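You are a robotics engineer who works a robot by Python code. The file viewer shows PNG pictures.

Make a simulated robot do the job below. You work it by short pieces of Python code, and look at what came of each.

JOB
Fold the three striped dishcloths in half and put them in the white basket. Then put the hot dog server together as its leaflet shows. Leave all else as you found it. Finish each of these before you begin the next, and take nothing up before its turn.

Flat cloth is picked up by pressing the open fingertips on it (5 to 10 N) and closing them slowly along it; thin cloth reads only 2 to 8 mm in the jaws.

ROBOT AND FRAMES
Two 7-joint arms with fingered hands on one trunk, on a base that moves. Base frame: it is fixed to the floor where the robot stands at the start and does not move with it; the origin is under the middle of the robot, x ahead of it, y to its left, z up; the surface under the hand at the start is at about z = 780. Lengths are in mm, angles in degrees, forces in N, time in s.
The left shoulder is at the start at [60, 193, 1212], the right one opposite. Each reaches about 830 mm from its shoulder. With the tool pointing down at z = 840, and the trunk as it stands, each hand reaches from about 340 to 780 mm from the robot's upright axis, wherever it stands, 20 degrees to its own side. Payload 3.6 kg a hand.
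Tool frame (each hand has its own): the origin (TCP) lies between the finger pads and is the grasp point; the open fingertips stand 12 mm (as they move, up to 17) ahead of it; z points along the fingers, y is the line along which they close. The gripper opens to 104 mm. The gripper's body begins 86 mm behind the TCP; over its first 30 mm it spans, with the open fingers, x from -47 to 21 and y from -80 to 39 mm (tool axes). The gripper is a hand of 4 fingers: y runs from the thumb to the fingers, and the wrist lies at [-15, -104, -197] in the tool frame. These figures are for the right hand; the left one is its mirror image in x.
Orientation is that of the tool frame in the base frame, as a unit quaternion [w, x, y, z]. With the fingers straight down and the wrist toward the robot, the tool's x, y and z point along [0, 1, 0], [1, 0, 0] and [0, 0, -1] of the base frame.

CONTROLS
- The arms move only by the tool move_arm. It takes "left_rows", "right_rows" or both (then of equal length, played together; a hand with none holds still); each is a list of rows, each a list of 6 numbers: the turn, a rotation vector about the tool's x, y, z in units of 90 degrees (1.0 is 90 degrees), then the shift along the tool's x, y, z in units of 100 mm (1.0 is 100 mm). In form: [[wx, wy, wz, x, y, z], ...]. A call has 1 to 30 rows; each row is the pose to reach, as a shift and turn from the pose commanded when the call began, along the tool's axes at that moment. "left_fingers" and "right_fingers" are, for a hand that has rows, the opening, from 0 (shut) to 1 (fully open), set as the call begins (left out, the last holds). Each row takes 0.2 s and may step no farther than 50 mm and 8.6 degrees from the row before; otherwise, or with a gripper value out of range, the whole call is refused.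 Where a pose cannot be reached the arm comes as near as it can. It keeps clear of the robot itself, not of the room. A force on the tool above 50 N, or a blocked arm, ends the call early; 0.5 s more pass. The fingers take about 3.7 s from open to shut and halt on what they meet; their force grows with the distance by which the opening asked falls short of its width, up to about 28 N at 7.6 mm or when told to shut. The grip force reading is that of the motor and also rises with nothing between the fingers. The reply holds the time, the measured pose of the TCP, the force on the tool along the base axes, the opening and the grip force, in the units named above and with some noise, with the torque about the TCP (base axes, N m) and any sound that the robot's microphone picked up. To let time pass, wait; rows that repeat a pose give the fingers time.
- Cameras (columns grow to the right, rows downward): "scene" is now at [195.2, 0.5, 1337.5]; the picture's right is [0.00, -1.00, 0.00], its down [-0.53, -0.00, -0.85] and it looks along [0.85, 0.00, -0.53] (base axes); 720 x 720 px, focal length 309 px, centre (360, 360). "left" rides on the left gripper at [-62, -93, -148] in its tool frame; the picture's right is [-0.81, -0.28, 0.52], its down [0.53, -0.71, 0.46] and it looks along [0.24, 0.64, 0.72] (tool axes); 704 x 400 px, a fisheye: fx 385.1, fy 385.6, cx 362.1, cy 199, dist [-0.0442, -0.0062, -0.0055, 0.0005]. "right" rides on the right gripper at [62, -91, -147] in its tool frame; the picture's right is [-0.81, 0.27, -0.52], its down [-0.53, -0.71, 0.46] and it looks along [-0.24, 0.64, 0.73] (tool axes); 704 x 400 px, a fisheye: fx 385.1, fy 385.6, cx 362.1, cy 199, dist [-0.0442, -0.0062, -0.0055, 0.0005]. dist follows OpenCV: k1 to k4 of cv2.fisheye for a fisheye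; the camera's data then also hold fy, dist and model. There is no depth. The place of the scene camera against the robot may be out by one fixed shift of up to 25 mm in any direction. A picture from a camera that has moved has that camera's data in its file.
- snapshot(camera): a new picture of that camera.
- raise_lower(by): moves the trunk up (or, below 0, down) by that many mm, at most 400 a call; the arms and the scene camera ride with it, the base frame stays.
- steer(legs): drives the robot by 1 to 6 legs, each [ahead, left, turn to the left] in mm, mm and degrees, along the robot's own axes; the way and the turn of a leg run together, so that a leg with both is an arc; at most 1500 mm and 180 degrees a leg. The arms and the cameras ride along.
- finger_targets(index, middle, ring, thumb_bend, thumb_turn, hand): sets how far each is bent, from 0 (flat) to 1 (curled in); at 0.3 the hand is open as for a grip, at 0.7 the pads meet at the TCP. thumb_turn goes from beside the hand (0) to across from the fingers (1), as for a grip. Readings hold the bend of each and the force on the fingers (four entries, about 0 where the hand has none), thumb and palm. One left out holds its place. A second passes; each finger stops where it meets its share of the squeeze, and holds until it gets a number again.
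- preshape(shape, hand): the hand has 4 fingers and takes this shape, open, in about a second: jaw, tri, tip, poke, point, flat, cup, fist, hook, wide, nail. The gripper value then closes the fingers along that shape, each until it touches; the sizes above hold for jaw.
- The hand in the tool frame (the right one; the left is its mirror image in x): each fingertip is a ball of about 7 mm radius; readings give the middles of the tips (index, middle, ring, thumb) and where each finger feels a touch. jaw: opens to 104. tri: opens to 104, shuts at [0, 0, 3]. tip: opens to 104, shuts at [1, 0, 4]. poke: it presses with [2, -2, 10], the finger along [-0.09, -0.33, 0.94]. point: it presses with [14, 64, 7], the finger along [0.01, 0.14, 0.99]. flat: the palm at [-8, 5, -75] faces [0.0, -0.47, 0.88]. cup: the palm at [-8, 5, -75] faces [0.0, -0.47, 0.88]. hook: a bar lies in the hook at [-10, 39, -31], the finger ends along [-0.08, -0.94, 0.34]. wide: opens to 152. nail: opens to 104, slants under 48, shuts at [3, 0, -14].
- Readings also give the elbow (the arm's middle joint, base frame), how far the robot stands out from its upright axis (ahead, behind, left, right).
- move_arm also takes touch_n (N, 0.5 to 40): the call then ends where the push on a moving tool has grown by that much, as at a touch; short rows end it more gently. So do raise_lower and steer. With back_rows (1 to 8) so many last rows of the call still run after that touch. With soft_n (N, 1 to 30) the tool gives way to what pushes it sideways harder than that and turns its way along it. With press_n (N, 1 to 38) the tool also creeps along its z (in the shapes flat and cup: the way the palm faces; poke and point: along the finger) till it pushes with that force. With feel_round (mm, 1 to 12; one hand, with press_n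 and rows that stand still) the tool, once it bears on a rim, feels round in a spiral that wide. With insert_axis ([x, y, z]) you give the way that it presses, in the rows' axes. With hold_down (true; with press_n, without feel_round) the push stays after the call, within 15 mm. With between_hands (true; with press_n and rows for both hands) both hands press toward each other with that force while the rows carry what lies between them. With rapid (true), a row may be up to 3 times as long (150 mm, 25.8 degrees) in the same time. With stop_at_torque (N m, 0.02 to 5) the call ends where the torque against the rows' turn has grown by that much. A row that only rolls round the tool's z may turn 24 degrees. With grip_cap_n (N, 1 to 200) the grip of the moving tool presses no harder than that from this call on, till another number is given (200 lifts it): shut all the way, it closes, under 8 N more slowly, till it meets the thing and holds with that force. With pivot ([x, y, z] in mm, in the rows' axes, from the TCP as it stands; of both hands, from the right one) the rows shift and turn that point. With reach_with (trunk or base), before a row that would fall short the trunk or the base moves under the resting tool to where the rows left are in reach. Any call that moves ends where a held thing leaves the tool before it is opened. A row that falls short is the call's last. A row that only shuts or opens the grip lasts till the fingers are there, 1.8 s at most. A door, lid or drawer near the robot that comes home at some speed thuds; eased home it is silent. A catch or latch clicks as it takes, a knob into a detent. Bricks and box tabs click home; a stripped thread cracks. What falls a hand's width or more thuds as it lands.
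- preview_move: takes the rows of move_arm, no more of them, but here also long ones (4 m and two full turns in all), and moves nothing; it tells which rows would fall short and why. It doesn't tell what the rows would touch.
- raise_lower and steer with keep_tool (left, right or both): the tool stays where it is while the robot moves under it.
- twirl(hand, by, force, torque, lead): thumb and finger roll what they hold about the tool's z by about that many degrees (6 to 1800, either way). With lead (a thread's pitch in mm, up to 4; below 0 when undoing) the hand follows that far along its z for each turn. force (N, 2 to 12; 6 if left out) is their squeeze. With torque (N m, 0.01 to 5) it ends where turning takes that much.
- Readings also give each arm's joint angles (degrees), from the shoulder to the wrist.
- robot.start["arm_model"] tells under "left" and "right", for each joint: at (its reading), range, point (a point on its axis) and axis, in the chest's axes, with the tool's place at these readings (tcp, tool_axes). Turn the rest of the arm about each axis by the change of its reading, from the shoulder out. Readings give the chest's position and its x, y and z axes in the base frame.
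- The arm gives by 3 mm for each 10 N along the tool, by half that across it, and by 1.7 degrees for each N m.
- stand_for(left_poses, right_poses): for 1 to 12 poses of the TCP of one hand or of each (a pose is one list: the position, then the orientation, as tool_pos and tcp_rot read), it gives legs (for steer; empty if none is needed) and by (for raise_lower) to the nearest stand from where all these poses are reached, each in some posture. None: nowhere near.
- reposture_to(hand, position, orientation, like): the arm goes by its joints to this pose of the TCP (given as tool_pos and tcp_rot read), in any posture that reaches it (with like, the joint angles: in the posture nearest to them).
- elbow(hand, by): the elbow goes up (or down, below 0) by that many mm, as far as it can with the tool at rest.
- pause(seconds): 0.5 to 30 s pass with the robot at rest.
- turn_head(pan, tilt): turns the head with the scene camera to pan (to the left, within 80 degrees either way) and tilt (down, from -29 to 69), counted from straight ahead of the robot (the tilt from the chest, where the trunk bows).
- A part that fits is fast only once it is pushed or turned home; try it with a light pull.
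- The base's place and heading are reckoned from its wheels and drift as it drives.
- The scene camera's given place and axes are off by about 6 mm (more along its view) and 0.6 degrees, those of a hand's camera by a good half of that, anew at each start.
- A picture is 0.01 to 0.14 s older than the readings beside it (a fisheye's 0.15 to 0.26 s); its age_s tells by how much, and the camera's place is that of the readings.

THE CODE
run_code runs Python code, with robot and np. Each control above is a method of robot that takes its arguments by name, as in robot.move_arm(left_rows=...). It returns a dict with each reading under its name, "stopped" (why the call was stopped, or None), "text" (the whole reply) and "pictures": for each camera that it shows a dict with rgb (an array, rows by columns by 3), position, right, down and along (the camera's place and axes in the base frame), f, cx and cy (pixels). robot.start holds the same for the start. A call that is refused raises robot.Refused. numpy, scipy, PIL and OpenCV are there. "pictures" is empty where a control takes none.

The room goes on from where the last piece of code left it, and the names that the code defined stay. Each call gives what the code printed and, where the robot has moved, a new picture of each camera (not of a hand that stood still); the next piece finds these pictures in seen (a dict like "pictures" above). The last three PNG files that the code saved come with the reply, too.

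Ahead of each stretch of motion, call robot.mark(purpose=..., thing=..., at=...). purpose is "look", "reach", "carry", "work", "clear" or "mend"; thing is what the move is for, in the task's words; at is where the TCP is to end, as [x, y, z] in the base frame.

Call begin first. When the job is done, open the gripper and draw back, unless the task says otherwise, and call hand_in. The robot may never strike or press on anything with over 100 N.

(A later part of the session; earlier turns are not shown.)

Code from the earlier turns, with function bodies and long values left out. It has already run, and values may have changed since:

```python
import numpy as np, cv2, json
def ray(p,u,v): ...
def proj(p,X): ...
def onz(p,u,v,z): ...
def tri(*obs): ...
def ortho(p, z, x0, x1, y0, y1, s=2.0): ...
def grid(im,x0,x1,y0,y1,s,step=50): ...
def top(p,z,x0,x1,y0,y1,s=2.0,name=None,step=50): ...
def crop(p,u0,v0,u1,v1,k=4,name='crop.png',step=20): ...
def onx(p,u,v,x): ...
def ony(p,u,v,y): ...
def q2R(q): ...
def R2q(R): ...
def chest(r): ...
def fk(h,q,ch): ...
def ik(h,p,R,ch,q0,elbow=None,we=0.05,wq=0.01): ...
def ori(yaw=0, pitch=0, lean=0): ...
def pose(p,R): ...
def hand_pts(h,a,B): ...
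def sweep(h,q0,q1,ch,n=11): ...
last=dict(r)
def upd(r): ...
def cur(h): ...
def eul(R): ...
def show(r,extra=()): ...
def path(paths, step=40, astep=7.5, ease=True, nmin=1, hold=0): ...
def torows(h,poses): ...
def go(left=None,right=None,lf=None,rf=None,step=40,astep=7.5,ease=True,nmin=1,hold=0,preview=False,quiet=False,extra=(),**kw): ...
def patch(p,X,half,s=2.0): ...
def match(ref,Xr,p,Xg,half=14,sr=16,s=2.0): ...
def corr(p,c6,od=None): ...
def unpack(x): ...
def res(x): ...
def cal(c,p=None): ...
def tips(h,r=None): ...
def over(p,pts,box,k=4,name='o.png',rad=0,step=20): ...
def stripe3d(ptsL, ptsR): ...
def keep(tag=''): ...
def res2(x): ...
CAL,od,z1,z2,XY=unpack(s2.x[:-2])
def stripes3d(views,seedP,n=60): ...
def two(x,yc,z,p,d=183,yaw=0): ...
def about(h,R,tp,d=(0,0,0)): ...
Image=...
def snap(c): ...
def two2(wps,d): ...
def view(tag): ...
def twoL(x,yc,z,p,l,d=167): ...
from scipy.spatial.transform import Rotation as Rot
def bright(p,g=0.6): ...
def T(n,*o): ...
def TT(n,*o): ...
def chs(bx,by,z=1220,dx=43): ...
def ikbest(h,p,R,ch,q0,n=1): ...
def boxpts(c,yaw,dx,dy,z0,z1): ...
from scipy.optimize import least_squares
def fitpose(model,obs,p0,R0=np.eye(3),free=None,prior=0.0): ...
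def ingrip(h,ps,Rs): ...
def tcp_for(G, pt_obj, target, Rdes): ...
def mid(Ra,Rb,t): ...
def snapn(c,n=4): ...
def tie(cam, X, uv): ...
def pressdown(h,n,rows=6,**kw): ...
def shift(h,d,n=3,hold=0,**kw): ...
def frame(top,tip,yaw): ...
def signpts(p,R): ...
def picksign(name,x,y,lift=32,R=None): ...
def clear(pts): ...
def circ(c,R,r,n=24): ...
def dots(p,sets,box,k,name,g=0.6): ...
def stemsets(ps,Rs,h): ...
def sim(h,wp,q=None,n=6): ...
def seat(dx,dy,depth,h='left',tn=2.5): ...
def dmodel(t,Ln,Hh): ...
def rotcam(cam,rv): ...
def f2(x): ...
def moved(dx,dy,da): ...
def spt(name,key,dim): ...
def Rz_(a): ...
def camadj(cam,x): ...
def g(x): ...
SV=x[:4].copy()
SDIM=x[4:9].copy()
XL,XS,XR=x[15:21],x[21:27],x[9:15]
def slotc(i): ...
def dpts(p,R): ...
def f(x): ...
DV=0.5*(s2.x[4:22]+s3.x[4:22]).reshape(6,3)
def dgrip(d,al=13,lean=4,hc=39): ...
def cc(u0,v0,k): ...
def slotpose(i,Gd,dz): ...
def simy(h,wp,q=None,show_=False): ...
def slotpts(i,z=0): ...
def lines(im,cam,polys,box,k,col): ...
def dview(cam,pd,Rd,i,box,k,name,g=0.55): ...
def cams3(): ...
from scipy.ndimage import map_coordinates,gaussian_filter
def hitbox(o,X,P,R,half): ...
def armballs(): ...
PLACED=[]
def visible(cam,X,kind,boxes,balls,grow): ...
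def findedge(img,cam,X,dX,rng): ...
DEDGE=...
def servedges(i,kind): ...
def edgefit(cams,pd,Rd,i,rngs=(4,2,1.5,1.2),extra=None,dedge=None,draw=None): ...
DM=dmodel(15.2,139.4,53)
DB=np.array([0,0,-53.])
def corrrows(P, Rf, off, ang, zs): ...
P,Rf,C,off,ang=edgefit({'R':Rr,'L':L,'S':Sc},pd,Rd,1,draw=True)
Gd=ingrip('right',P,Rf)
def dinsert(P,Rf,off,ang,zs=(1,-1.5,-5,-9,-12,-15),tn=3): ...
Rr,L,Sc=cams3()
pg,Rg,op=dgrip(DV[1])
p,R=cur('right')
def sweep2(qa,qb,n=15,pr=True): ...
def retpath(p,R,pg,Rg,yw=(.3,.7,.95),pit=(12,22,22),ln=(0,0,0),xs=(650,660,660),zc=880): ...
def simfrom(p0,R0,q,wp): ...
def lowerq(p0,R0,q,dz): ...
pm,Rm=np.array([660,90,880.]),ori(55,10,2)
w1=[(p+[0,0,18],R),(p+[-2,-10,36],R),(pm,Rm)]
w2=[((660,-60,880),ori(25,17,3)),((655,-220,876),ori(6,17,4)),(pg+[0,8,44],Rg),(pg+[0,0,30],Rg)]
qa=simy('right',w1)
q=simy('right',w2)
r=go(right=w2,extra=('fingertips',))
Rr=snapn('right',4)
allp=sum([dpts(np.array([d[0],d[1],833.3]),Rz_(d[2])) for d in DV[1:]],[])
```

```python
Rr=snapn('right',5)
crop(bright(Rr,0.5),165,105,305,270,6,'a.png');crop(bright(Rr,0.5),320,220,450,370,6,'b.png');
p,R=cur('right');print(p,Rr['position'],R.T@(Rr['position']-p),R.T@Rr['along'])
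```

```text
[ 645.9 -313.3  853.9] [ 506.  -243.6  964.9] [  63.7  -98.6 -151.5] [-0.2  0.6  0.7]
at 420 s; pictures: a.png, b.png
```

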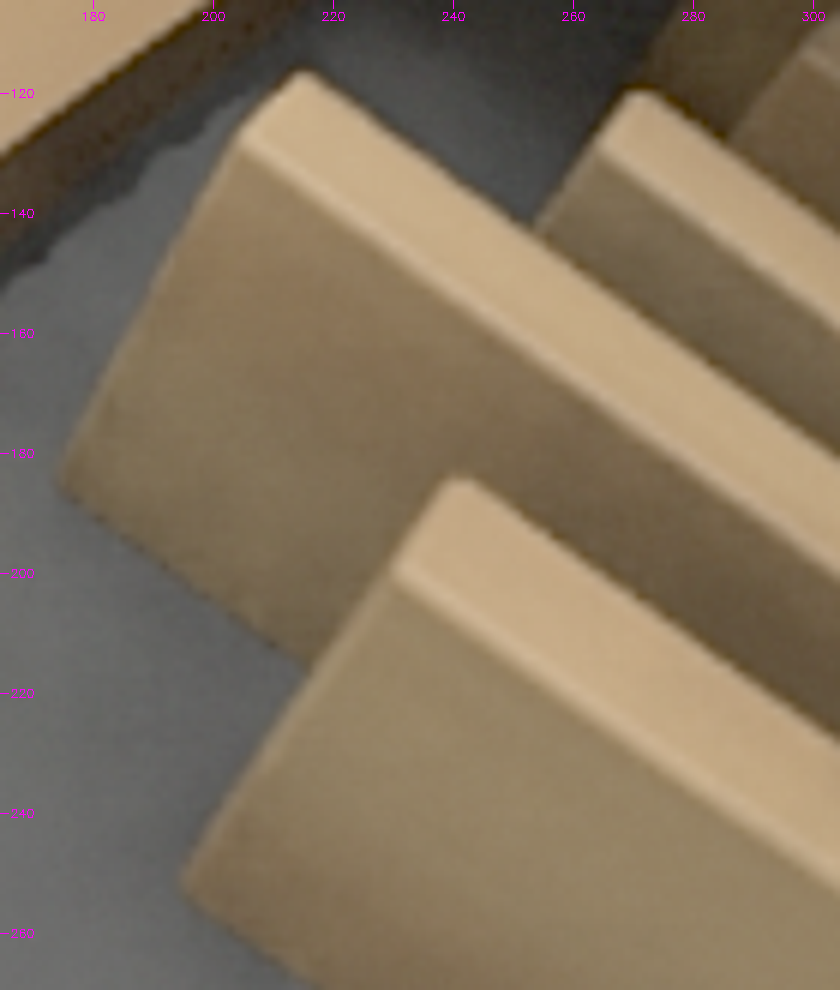

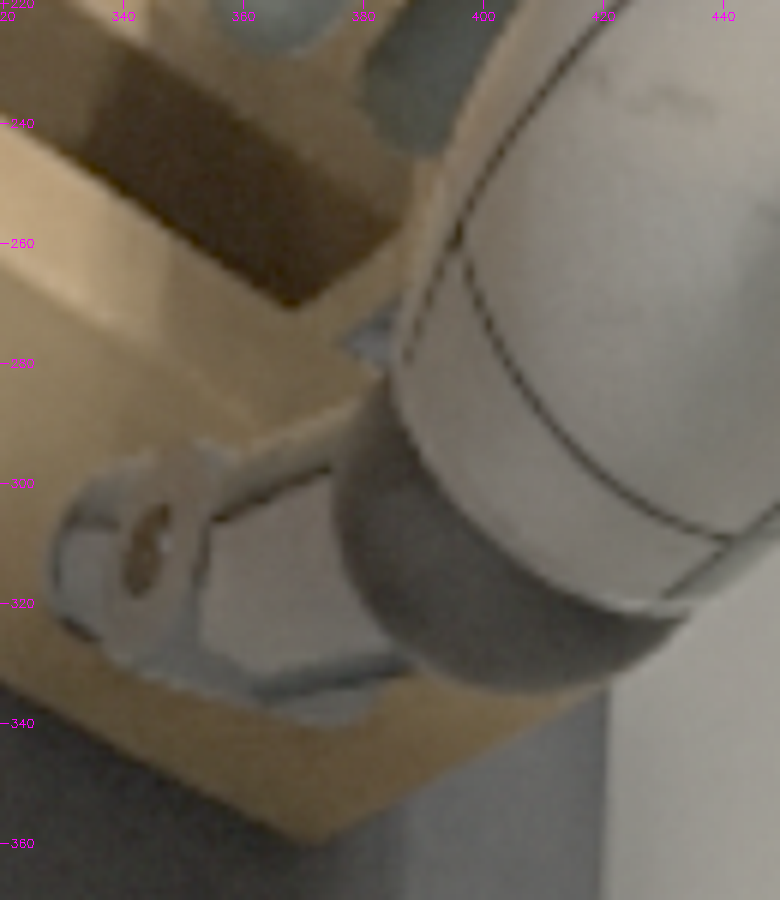

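```python
ca=cc(165,105,6);cb=cc(320,220,6)
def fitup(cam,obs,d0,z=None):
    def f_(x):
        return np.r_[np.concatenate([proj(cam,np.array([x[0],x[1],x[3]])+Rz_(x[2])@DM[k])-np.array(uv) for k,uv in obs.items()]),(x[3]-(z or 833.5))*(0.3 if z is None else 10),(x[2]-d0[2])*0.7]
    s=least_squares(f_,np.r_[d0,833.5]);print(np.round(s.x,1),np.round(s.fun,1));return s.x
d2=fitup(Rr,dict(tbl=ca(455,470),tfl=ca(388,570),bfl=ca(178,886),bfr=cb(312,848)),DV[1])
d3=fitup(Rr,dict(tbl=ca(302,66),tfl=ca(234,142),bfl=ca(55,485),tfr=cb(402,226)),DV[2])
fitup(Rr,dict(tbl=ca(455,470),tfl=ca(388,570),bfl=ca(178,886),bfr=cb(312,848)),DV[1],833.5);fitup(Rr,dict(tbl=ca(302,66),tfl=ca(234,142),bfl=ca(55,485),tfr=cb(402,226)),DV[2],833.5)
print([np.round(p+R@np.array(t),1) for t in last['right_fingertips']])
S_=camadj(snapn('scene',4),XS);over(bright(S_),[p+R@np.array(t) for t in last['right_fingertips']]+dpts(np.array([d2[0],d2[1],d2[3]]),Rz_(d2[2])),(520,365,660,455),8,'a.png');
```

```text
[ 660.  -311.9    1.1  833. ] [ 0.   0.3  0.4 -0.6 -0.5  0.4 -0.1 -0.1 -0.2 -0.1]
[ 697.3 -273.9    2.6  832.5] [-0.2  1.4  0.5 -0.8 -0.6 -0.6  0.3 -0.  -0.3  0.2]
[ 659.6 -311.8    1.2  833.5] [ 0.   0.2  0.4 -0.6 -0.6  0.5  0.3  0.  -0.  -0. ]
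[ 696.3 -274.     2.7  833.5] [-0.3  1.1  0.3 -1.1 -0.9 -0.5  1.2  0.1 -0.1  0.3]
[array([ 672.6, -307.2,  857.3]), array([ 673.1, -323.6,  858.9]), array([ 673.1, -339.7,  862.4]), array([ 620.5, -314.7,  842.9])]
at 420 s; pictures: a.png
```

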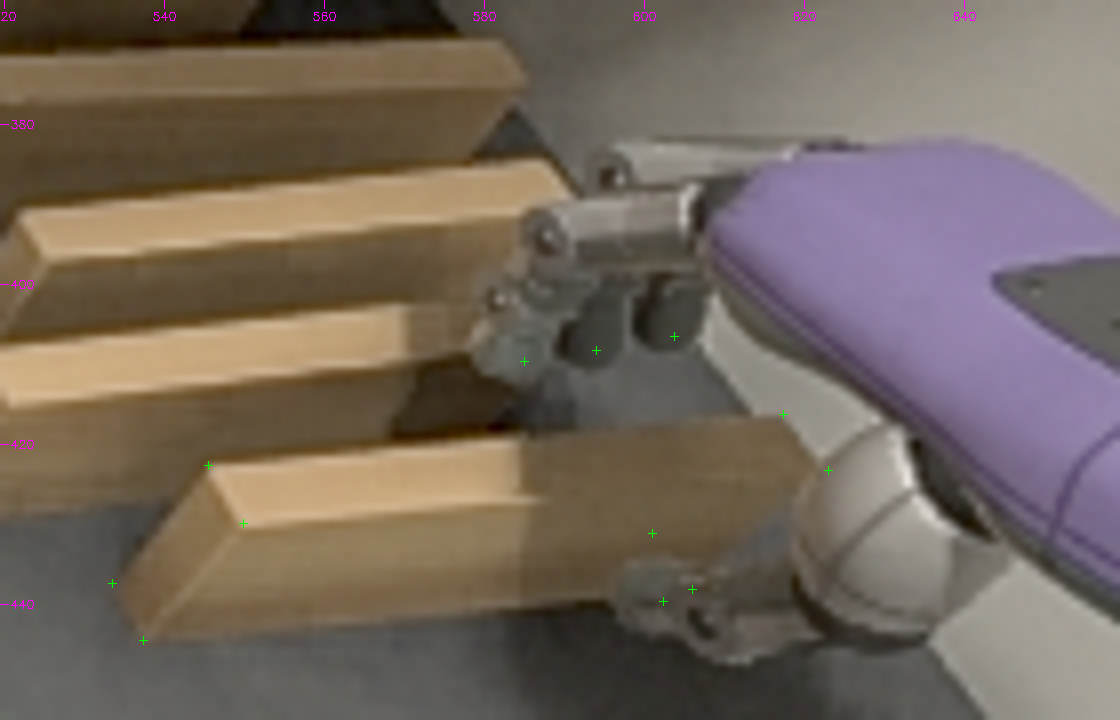

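```python
def dpick(pg,Rg,mt=0.67):
    r=go(right=[(pg+[0,0,14],Rg),(pg,Rg)],step=12,quiet=True);print(r['stopped'],r['right_tool_pos'],r['right_force'],r['right_finger forces'])
    assert np.linalg.norm(r['right_force'])<2 and max(r['right_finger forces'])<0.5
    r=upd(robot.finger_targets(index=0.8,middle=mt,thumb_bend=0.8,hand='right'));print(r['right_force'],r['right_finger forces'],r['right_bend'],r['right_fingertips'],r['right_width'])
    return r
pg,Rg,op=dgrip([659.5,-312,1.3]);print(pg)
dpick(pg,Rg)
Rr=snapn('right',4);p,R=cur('right')
dview(Rr,p+R@Gd[0],R@Gd[1],1,(200,125,490,375),4,'a.png')
```

```text
[ 649.5 -310.   823.4]
None [649.7, -309.2, 823.3] [-0.1, 0.3, 0.0] [0.1, 0.2, 0.0, 0.0, 0.1, 0.0]
[0.1, 0.8, 0.0] [11.1, 6.8, 0.0, 0.0, 18.2, 0.0] [0.62, 0.6, 0.54, 0.66, 1.0] [[7.5, 18.0, 2.6], [-10.9, 17.4, 6.3], [-27.5, 27.4, 1.6], [1.8, -5.9, 1.6]] 10.9
at 422 s; pictures: scene, right, a.png
```

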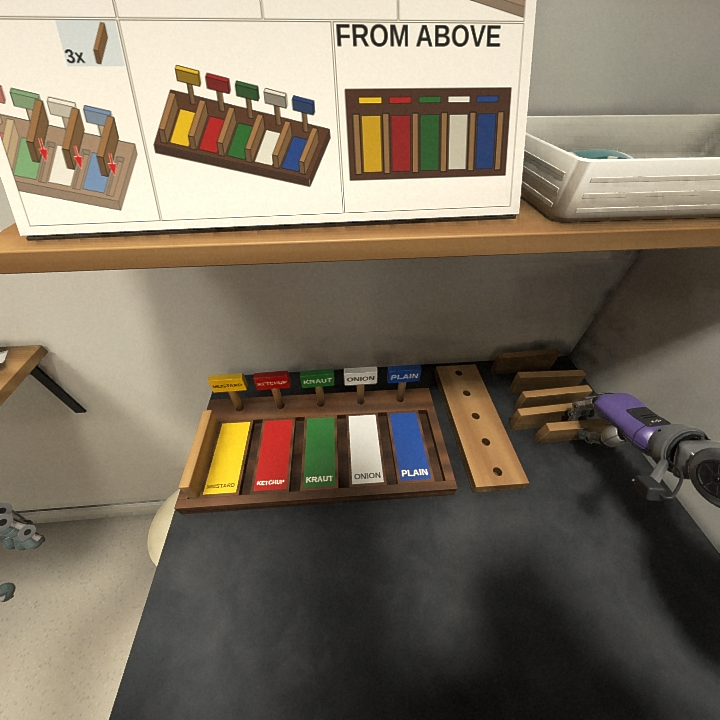

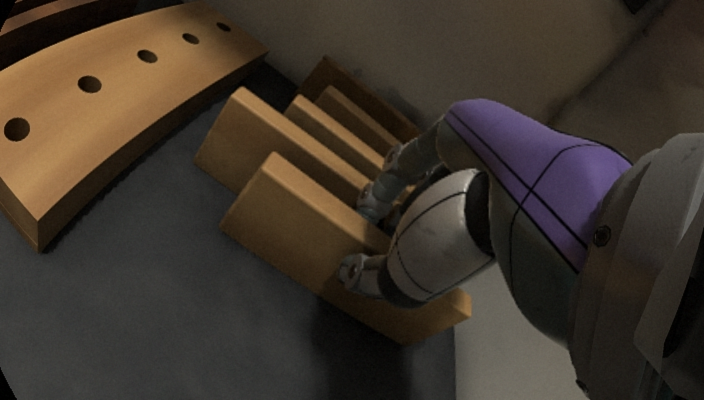

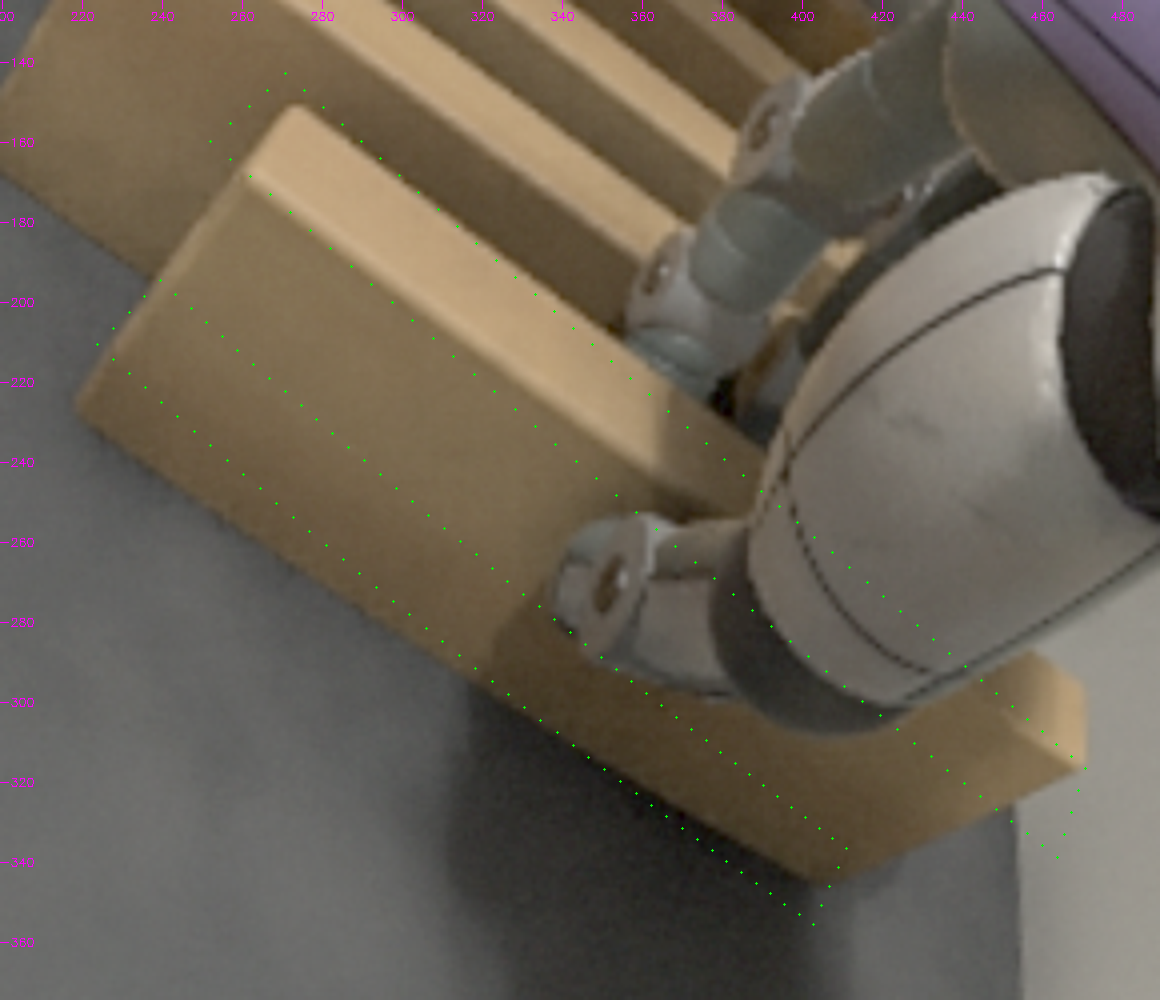

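```python
def dfit(pts):
    c=cc(200,125,4);p,R=cur('right')
    pd,Rd,_=fitpose(DM,[(Rr,k,*c(*v)) for k,v in pts.items()],p+[0,0,10])
    return ingrip('right',pd,Rd)
def carrypath(i,Gd):
    pt,Rt=slotpose(i,Gd,7);p,R=cur('right');y0=p[1];y1=pt[1]
    wp=[(p+[-7,0,30],R),(p+[-12,20,62],R)]
    for t,s_,z in ((.2,.1,890),(.47,.42,882),(.76,.86,876)):
        wp.append(((min(p[0]-12,p[0]+(660-p[0])*t*1.9) if p[0]>660 else 655,y0+(y1-y0)*t,z),mid(R,Rt,s_)))
    return wp+[(pt+[0,-20,9],Rt),(pt,Rt)],pt,Rt
Gd=dfit(dict(tbl=(296,99),tfl=(243,172),bfl=(72,406),bfr=(830,888),tfr=(1088,770),tbr=(1087,685)))
wp,pt,Rt=carrypath(2,Gd);print(pt,eul(Rt),[np.round(w[0]) for w in wp]);simy('right',wp);
```

```text
pos [ 657.2 -310.8  835.8] yaw,pitch,roll [ 1.1 -6.3  0.5] extra [] res [-0.5, 0.1, 0.4, -0.3, -0.0, 0.1, 0.1, -0.3, -0.1, -0.1, 0.1, 0.4]
[659.1 278.9 857.2] [89.8 10.6  4.4] [array([ 643., -309.,  854.]), array([ 638., -289.,  886.]), array([ 655., -191.,  890.]), array([655., -33., 882.]), array([655., 138., 876.]), array([659., 259., 866.]), array([659., 279., 857.])]
18 rows; elbow ymin -286 hand ymin -371 shelf 72.0 err 0.0 q [ 56.  10. -40.  92.  54. -68. -38.] elb [484. -78. 960.]
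at 422 s; pictures: none, as the robot has not moved
```

```python
def dcarry(i,wp,pt):
    global Rr,L,Sc,P,Rf,C,off,ang
    robot.mark(purpose='carry',thing='divider',at=[float(v) for v in np.round(pt)])
    r=go(right=wp,quiet=True);print(r['stopped'],r['right_tool_pos'],r['right_force'],r['right_finger forces'],r['right_elbow'],r['right_joint angles'])
    dmeasure(i)
def dmeasure(i,rngs=(4,2,1.5,1.2)):
    global Rr,L,Sc,P,Rf,C,off,ang
    Rr,L,Sc=cams3();p,R=cur('right');pd=p+R@Gd[0];Rd=R@Gd[1];print('predicted',pd+Rd@DB-slotc(i))
    P,Rf,C,off,ang=edgefit({'R':Rr,'L':L,'S':Sc},pd,Rd,i,rngs=rngs,draw=True)
dcarry(2,wp,pt)
```

```text
None [657.0, 279.0, 858.8] [-1.1, 0.4, -1.0] [11.3, 6.7, 0.0, 0.0, 17.9, 0.1] [492.0, -88.0, 968.0] [57.6, 12.8, -43.4, 92.5, 55.7, -66.0, -36.1]
predicted [-2.   0.1  8.6]
R [(60, 0.52), (17, 0.36)] L [(61, 0.25), (79, 0.23)] S [(33, 0.22), (67, 0.22)] 
bottom centre - slot [-4.8 -3.6 10.4] rot about x,y,z [-0.5  1.7 -1.5]
at 426 s; pictures: scene, right, a.png, b.png, c.png
```

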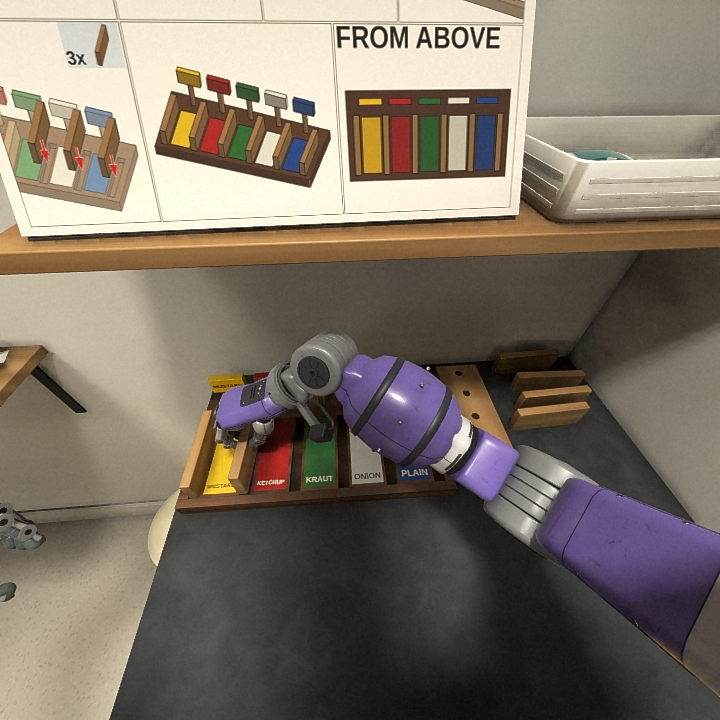

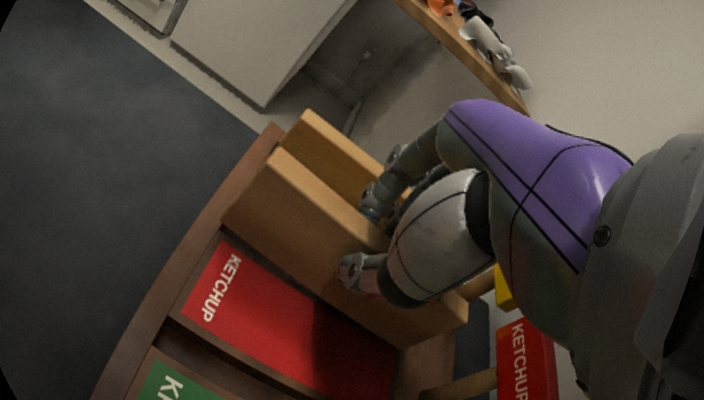

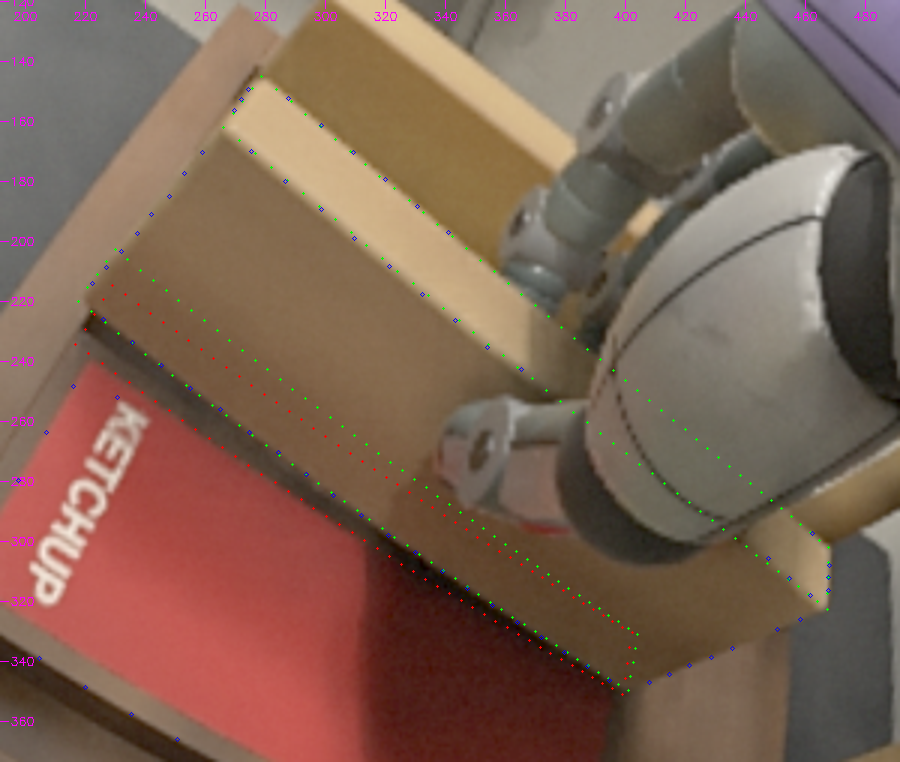

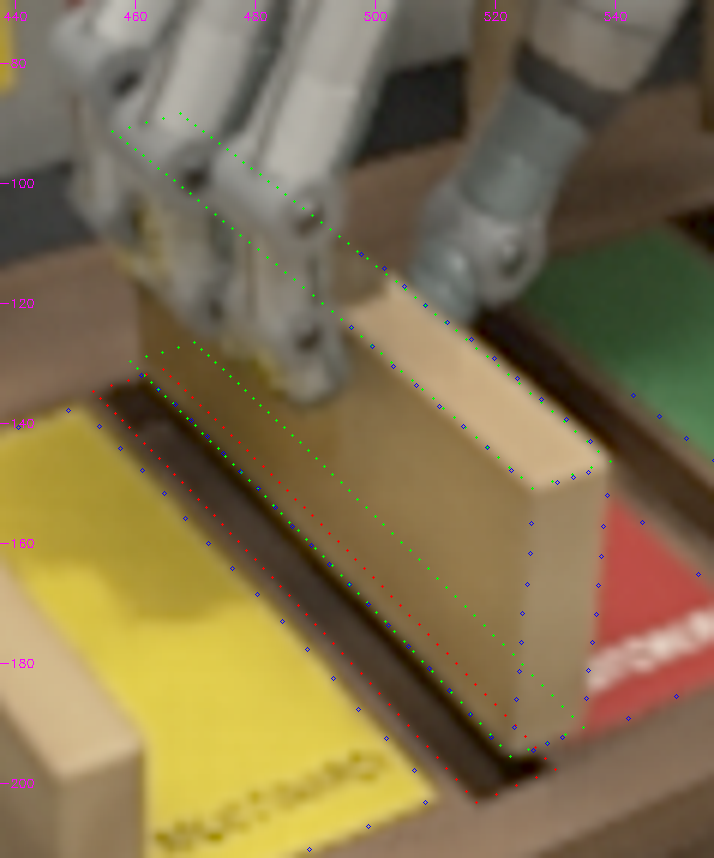

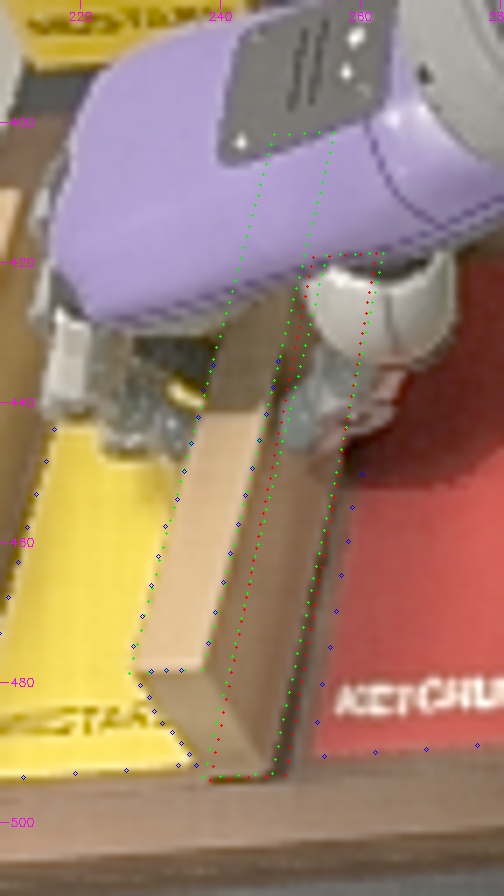

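```python
def coarse(cam,i,boxes,rng=7):
    lab=cv2.cvtColor(bright(cam,0.5)['rgb'],cv2.COLOR_RGB2LAB).astype(float);lab[...,0]*=0.35;lab=gaussian_filter(lab,(0.7,0.7,0))
    U=[];N=[]
    for A,B in servedges(i,'R'):
        ln=np.linalg.norm(B-A)
        for t in np.linspace(.06,.94,int(ln/5)):
            X=A*(1-t)+B*t
            if visible(cam,X,'R',boxes,[],[3]*len(boxes)):
                a=proj(cam,X);d=proj(cam,X+(B-A)/ln)-a;d/=np.linalg.norm(d);U.append(a);N.append([-d[1],d[0]])
    U=np.array(U);N=np.array(N);best=None
    def samp(P): return np.stack([map_coordinates(lab[...,c],[P[:,1],P[:,0]],order=1,mode='nearest') for c in range(3)],1)
    for du in np.arange(-rng,rng+.1,.5):
        for dv in np.arange(-rng,rng+.1,.5):
            sc_=np.minimum(np.linalg.norm(samp(U+[du,dv]+N)-samp(U+[du,dv]-N),axis=1),25).mean()
            if best is None or sc_>best[0]: best=(sc_,du,dv)
    X=slotc(i);print('coarse',np.round(best,1),len(U));return tie(cam,X,proj(cam,X)+np.array(best[1:]))
def dfitall(i,pd,Rd,rngs=(4,2.5,1.5,1.5,1.2)):
    global P,Rf,C,off,ang
    Rt_=coarse(Rr,i,[(pd,Rd)]+PLACED);Rt_['rgb']=bright(Rr,0.7)['rgb']
    # the divider keeps its place in the picture when the camera is turned
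    Rm=np.array([Rt_[k] for k in('right','down','along')]).T@np.array([Rr[k] for k in('right','down','along')]);o=np.array(Rr['position'])
    P,Rf,C,off,ang=edgefit({'R':Rt_,'L':L,'S':Sc},o+Rm@(pd-o),Rm@Rd,i,rngs=rngs,draw=True)
def dmeasure(i):
    global Rr,L,Sc
    Rr,L,Sc=cams3();p,R=cur('right');pd=p+R@Gd[0];Rd=R@Gd[1];print('predicted',pd+Rd@DB-slotc(i));dfitall(i,pd,Rd)
dfitall(2,P,Rf)
```

```text
coarse [ 9.3  3.5 -2.5] 62
R [(59, 0.58), (19, 0.31)] L [(61, 0.27), (79, 0.24)] S [(33, 0.21), (66, 0.22)] 
bottom centre - slot [-5.  -3.7 10.1] rot about x,y,z [-0.6  2.  -1.5]
at 426 s; pictures: a.png, b.png, c.png
```

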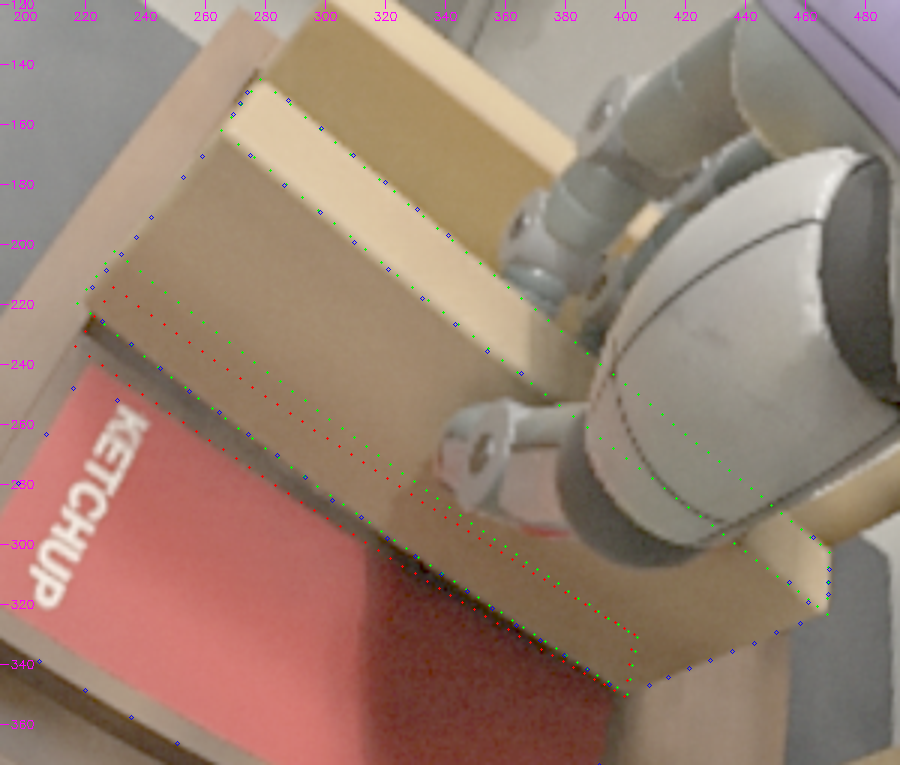

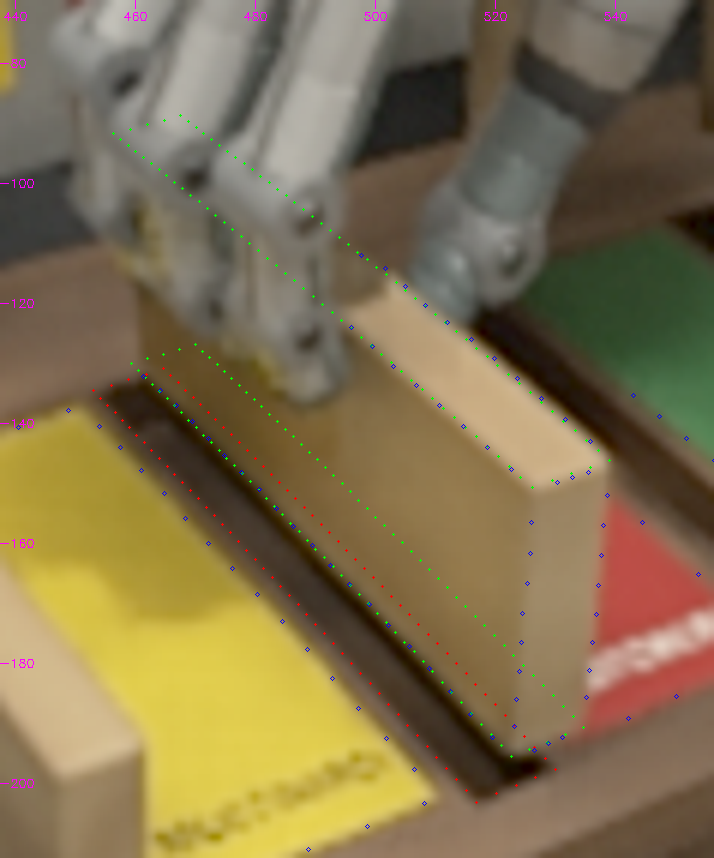

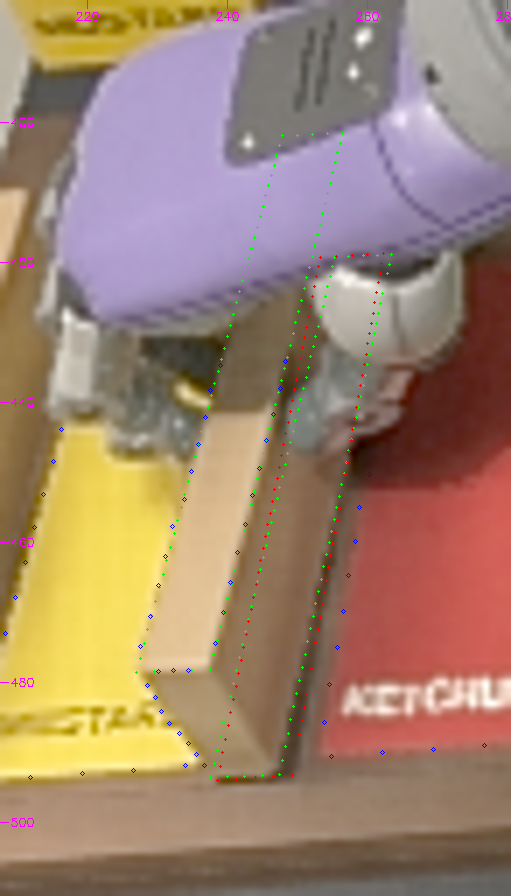

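```python
def panelness(cam):
    # colour features that ignore shadows: log ratios, plus a little brightness for the white panel
    x=gaussian_filter(cam['rgb'].astype(float),(0.7,0.7,0))+6;l=np.log(x)
    return np.stack([(l[...,0]-l[...,1])*60,(l[...,1]-l[...,2])*60,l.mean(2)*5],2)
def coarse(cam,i,boxes,rng=8):
    F=panelness(cam);U=[];N=[]
    for A,B in servedges(i,'R'):
        ln=np.linalg.norm(B-A)
        for t in np.linspace(.06,.94,int(ln/5)):
            X=A*(1-t)+B*t
            if visible(cam,X,'R',boxes,[],[4]*len(boxes)):
                a=proj(cam,X);d=proj(cam,X+(B-A)/ln)-a;d/=np.linalg.norm(d);U.append(a);N.append([-d[1],d[0]])
    U=np.array(U);N=np.array(N)*1.5;best=None
    def samp(P): return np.stack([map_coordinates(F[...,c],[P[:,1],P[:,0]],order=1,mode='nearest') for c in range(3)],1)
    for du in np.arange(-rng,rng+.1,.5):
        for dv in np.arange(-rng,rng+.1,.5):
            sc_=np.minimum(np.linalg.norm(samp(U+[du,dv]+N)-samp(U+[du,dv]-N),axis=1),40).mean()
            if best is None or sc_>best[0]: best=(sc_,du,dv)
    X=slotc(i);print('coarse',np.round(best,1),len(U));return tie(cam,X,proj(cam,X)+np.array(best[1:]))
def edgefit(cams,pd,Rd,i,rngs=(4,2,1.5,1.2),extra=None,dedge=None,draw=None,feat=None):
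    dedge=dedge or DEDGE;kinds=list(cams);imgs={k:gaussian_filter(cams[k]['rgb'].astype(float),(0.4,0.4,0)) for k in kinds};balls=armballs()
    x=np.zeros(6+6*len(kinds));pd0,Rd0=pd.copy(),Rd.copy()
    def state(x):
        C={k:camadj(cams[k],x[6+6*n:12+6*n]) for n,k in enumerate(kinds)}
        return pd0+x[:3],Rot.from_rotvec(x[3:6]).as_matrix()@Rd0,C
    for rng in rngs:
        P,R,C=state(x);M=[];boxes=[(P,R)]+PLACED
        for k in kinds:
            rr=rng*(1 if k=='R' else 0.7)
            for a,b in dedge[k]:
                A,B=DM[a],DM[b];ln=np.linalg.norm(B-A)
                for t in (np.linspace(.04,.96,20) if ln>100 else np.linspace(.12,.88,8) if ln>30 else np.linspace(.3,.7,3)):
                    m=A*(1-t)+B*t;X=P+R@m
                    if visible(C[k],X,k,boxes,balls,[-0.6]+[2]*len(PLACED)):
                        e=findedge(imgs[k],C[k],X,R@(B-A)/ln,rr)
                        if e: M.append((k,1,m,e[0],e[1]))
            for A,B,pan in [(*e_,1) for e_ in servedges(i,k)]+[(*e_,0) for e_ in (extra or {}).get(k,[])]:
                ln=np.linalg.norm(B-A);col=k=='R' and pan and feat is not None
                for t in np.linspace(.06,.94,max(3,int(ln/(6 if k=='R' else 9)))):
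                    X=A*(1-t)+B*t
                    if visible(C[k],X,k,boxes,balls,[2]*len(boxes)):
                        e=findedge(feat if col else imgs[k],C[k],X,(B-A)/ln,min(rr,2.5))
                        if e and e[2]>(4 if col else 6): M.append((k,0,X,e[0],e[1]))
        def res(x):
            P,R,C=state(x);e=[(proj(C[k],P+R@m if d else m)-uv)@n for k,d,m,uv,n in M]
            w=np.concatenate([[150,150,150,.5,.5,.5] if k!='S' else [100,100,100,.3,.3,.3] for k in kinds])
            return np.r_[e,x[6:]*w,x[:3]*.05,x[3:6]*5]
        s=least_squares(res,x,loss='soft_l1',f_scale=0.3,x_scale=[1,1,1,.005,.005,.005]+[.003,.003,.003,1,1,1]*len(kinds));x=s.x
    P,R,C=state(x);e=s.fun[:len(M)]
    for k in kinds: print(k,[(sum(1 for m in M if m[0]==k and m[1]==d),round(float(np.sqrt(np.mean([ee**2 for ee,m in zip(e,M) if m[0]==k and m[1]==d] or [0]))),2)) for d in (1,0)],end=' ')
    Rs_=Rz_(90+SV[3]);off=P+R@DB-slotc(i);ang=np.degrees(Rot.from_matrix(R@Rs_.T).as_rotvec())
    print('\nbottom centre - slot',np.round(off,2),'rot about x,y,z',np.round(ang,2))
    if draw:
        for k,nm in zip(kinds,('a.png','b.png','c.png')):
            uv=np.array([proj(C[k],X) for X in dpts(P,R)]);mg=35 if k=='R' else 18;Hh,W=cams[k]['rgb'].shape[:2]
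            box=(max(0,int(uv[:,0].min()-mg)),max(0,int(uv[:,1].min()-mg)),min(W,int(uv[:,0].max()+mg)),min(Hh,int(uv[:,1].max()+mg)));z=max(3,min(10,int(1000/max(box[2]-box[0],box[3]-box[1]))))
            dview(C[k],P,R,i,box,z,nm,g=0.75 if k=='R' else 0.55);im=np.array(Image.open(nm))
            for m in M:
                if m[0]==k: cv2.circle(im,(int((m[3][0]-box[0]+.5)*z),int((m[3][1]-box[1]+.5)*z)),2,(0,0,255),1)
            Image.fromarray(im).save(nm)
    return P,R,C,off,ang
def dfitall(i,pd,Rd,rngs=(4,2.5,1.5,1.5,1.2),extra=None):
    global P,Rf,C,off,ang
    Rt_=coarse(Rr,i,[(pd,Rd)]+PLACED);Rt_['rgb']=bright(Rr,0.7)['rgb']
    Rm=np.array([Rt_[k] for k in('right','down','along')]).T@np.array([Rr[k] for k in('right','down','along')]);o=np.array(Rr['position'])
    P,Rf,C,off,ang=edgefit({'R':Rt_,'L':L,'S':Sc},o+Rm@(pd-o),Rm@Rd,i,rngs=rngs,draw=True,feat=panelness(Rr),extra=extra)
dfitall(2,P,Rf)
```

```text
coarse [21.1  6.5 -8. ] 61
R [(57, 0.72), (52, 0.56)] L [(62, 0.35), (79, 0.2)] S [(32, 0.39), (61, 0.34)] 
bottom centre - slot [-3.9 -6.4  7.4] rot about x,y,z [-0.8  2.  -2.3]
at 426 s; pictures: a.png, b.png, c.png
```

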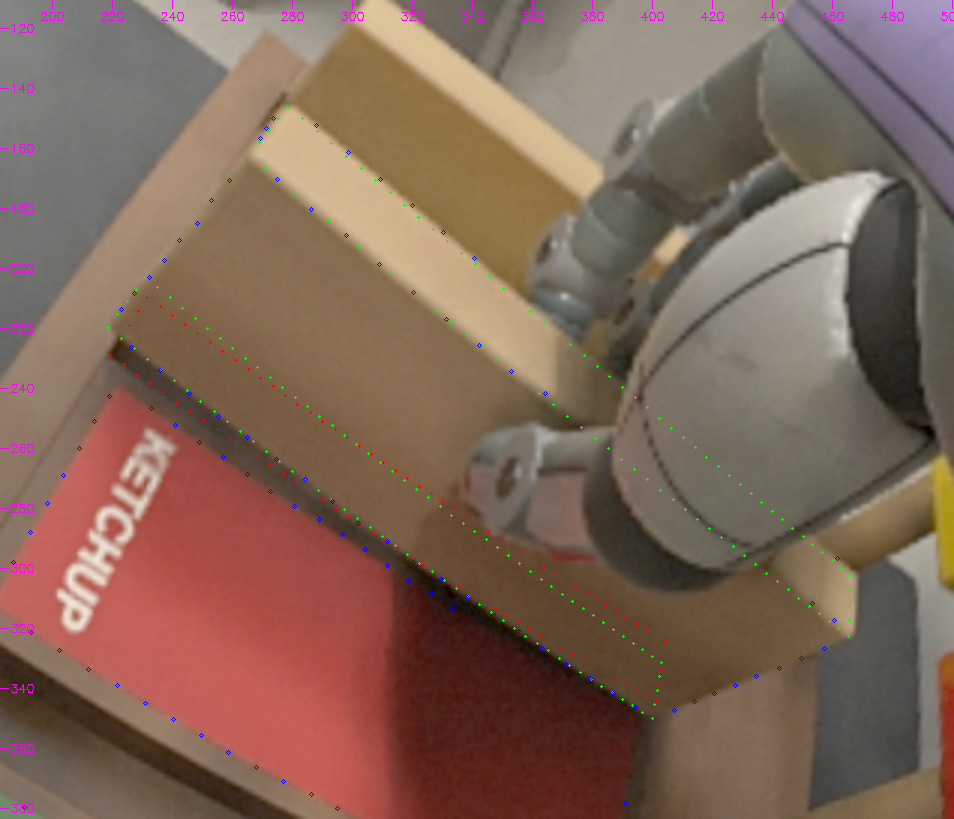

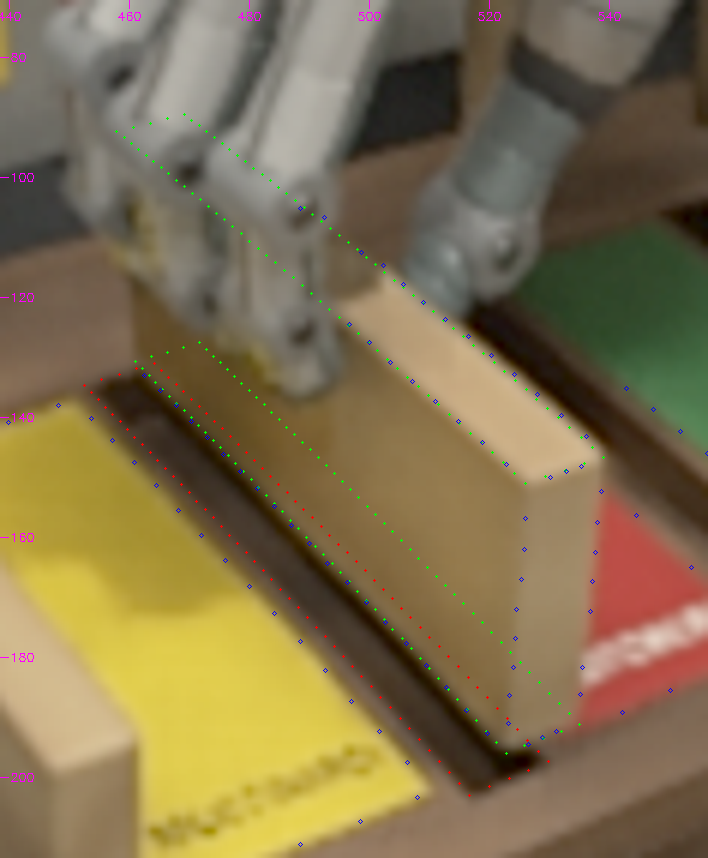

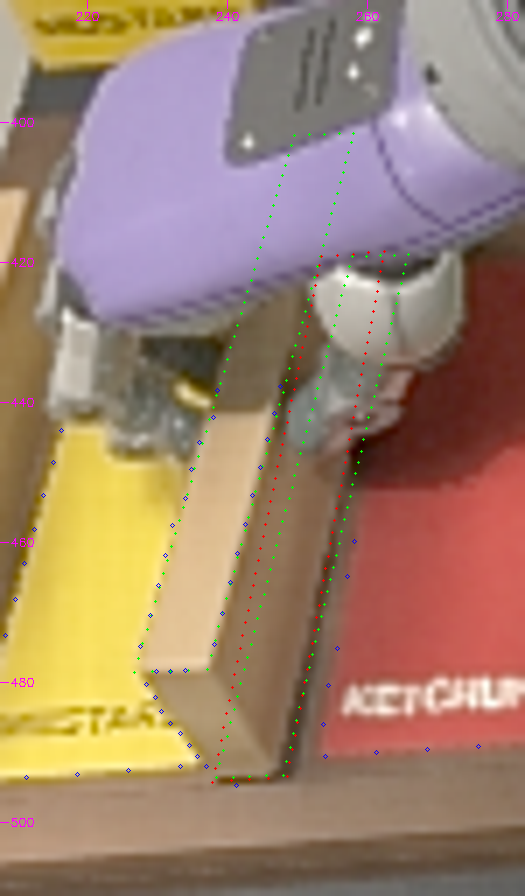

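```python
p,R=cur('right');print(p,Rr['position'],R.T@(Rr['position']-p))
P2,R2,C2,o2,a2=edgefit({'L':L,'S':Sc},P,Rf,2,rngs=(3,2,1.5,1.2))
for k,c0 in (('L',L),('S',Sc)): print(k,np.round(proj(C2[k],slotc(2))-proj(c0,slotc(2)),2))
print('R ray to divider corners',[np.round(proj(Rr,P2+R2@DM[k]),1) for k in ('tbl','tfl','bfl','bfr','tfr')])
for n,a,b in (('pip',(391,156),(488.5,106)),('dip',(365,193.5),(488.5,125)),('thumb',(352,268),(522.5,112))):
    X=T(n,(Rr,*a),(C2['L'],*b));print('   tool',np.round(R.T@(X-p),1))
pan=[SV[:3]+Rz_(SV[3])@spt(n,k,SDIM) for n in ('p2','p3','s2','s3') for k in ('nl','nr','fr','fl')]
over(bright(Rr,0.5),pan,(110,100,500,400),3,'a.png');
```

```text
[657.  279.  858.8] [583.8 154.1 984.2] [  63.3  -98.8 -151.4]
L [(61, 0.23), (79, 0.21)] S [(36, 0.42), (66, 0.23)] 
bottom centre - slot [-5.5 -3.4 10.8] rot about x,y,z [-0.6  1.7 -1.5]
L [ 0.1 -0.2]
S [ 0.3 -0.2]
R ray to divider corners [array([273.6, 142.4]), array([260.4, 159.4]), array([213.5, 219.6]), array([402.2, 350.6]), array([469.3, 322.1])]
pip [634.5 306.1 900.2] [0.3 0.3]
   tool [ 19.1  34.5 -37.3]
dip [639.  303.1 875.9] [0.3 0.3]
   tool [ 16.6  27.1 -13.7]
thumb [643.  256.7 875.3] [0. 0.]
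   tool [ 12.6 -18.7 -21.3]
at 426 s; pictures: a.png
```

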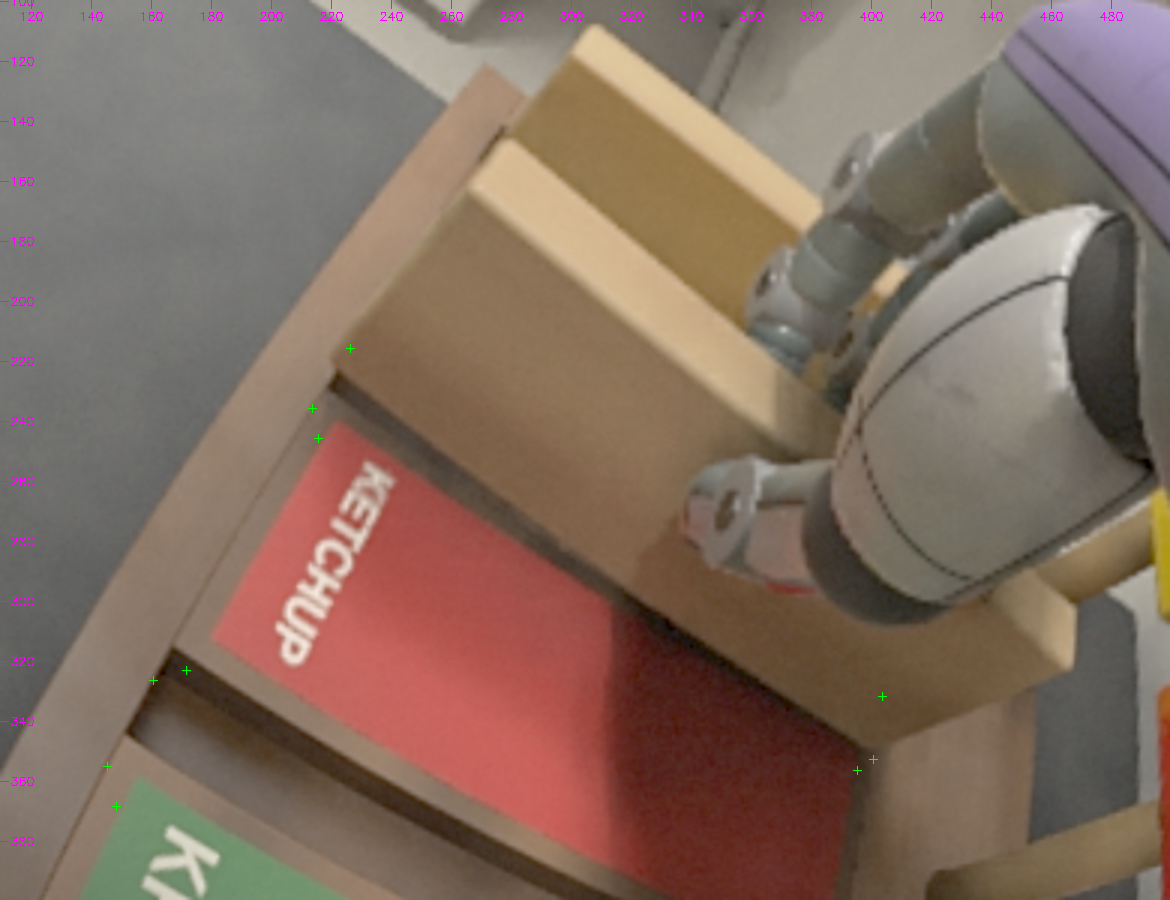

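```python
s_=robot.snapshot(camera='right');print({k:v for k,v in s_.items() if k not in('pictures',)} );pp=s_['pictures']['right'];print({k:v for k,v in pp.items() if k!='rgb'})
R2_=snapn('right',4);print(R2_['position'],Rr['position'],R2_['along'],Rr['along'])
a=cv2.cvtColor(Rr['rgb'],cv2.COLOR_RGB2GRAY).astype(np.float32)[260:396,100:300];b=cv2.cvtColor(R2_['rgb'],cv2.COLOR_RGB2GRAY).astype(np.float32)[260:396,100:300]
print(cv2.phaseCorrelate(a,b))
over(bright(R2_,0.5),pan,(110,100,500,400),3,'a.png');print(CAL)
```

```text
{'stopped': None, 'text': 'taken', 'taken': ''}
{'position': array([585.6, 162.6, 981.2]), 'right': array([0.8, 0.2, 0.6]), 'down': array([ 0.6, -0.6, -0.5]), 'along': array([ 0.3,  0.8, -0.6]), 'f': 385.1, 'cx': 362.1, 'cy': 199.0, 'fy': 385.6, 'dist': array([-0., -0., -0.,  0.]), 'model': 'fisheye', 'age_s': 0.232}
[583.8 154.1 984.2] [583.8 154.1 984.2] [ 0.3  0.8 -0.6] [ 0.3  0.8 -0.6]
((-0.008903323975417266, -0.0022972238507890097), 1.0278191712167528)
{'scene': array([-1.2,  0.4, -3. , -0.4,  0.3,  0.1, 13.7,  9.8,  2.6]), 'left': array([ 0.5, -0. ,  1.6, -0.4, -0.6, -0.6]), 'right': array([-1. ,  2.7, -8.8, -0. ,  0. ,  0.1])}
at 426 s; pictures: a.png
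```

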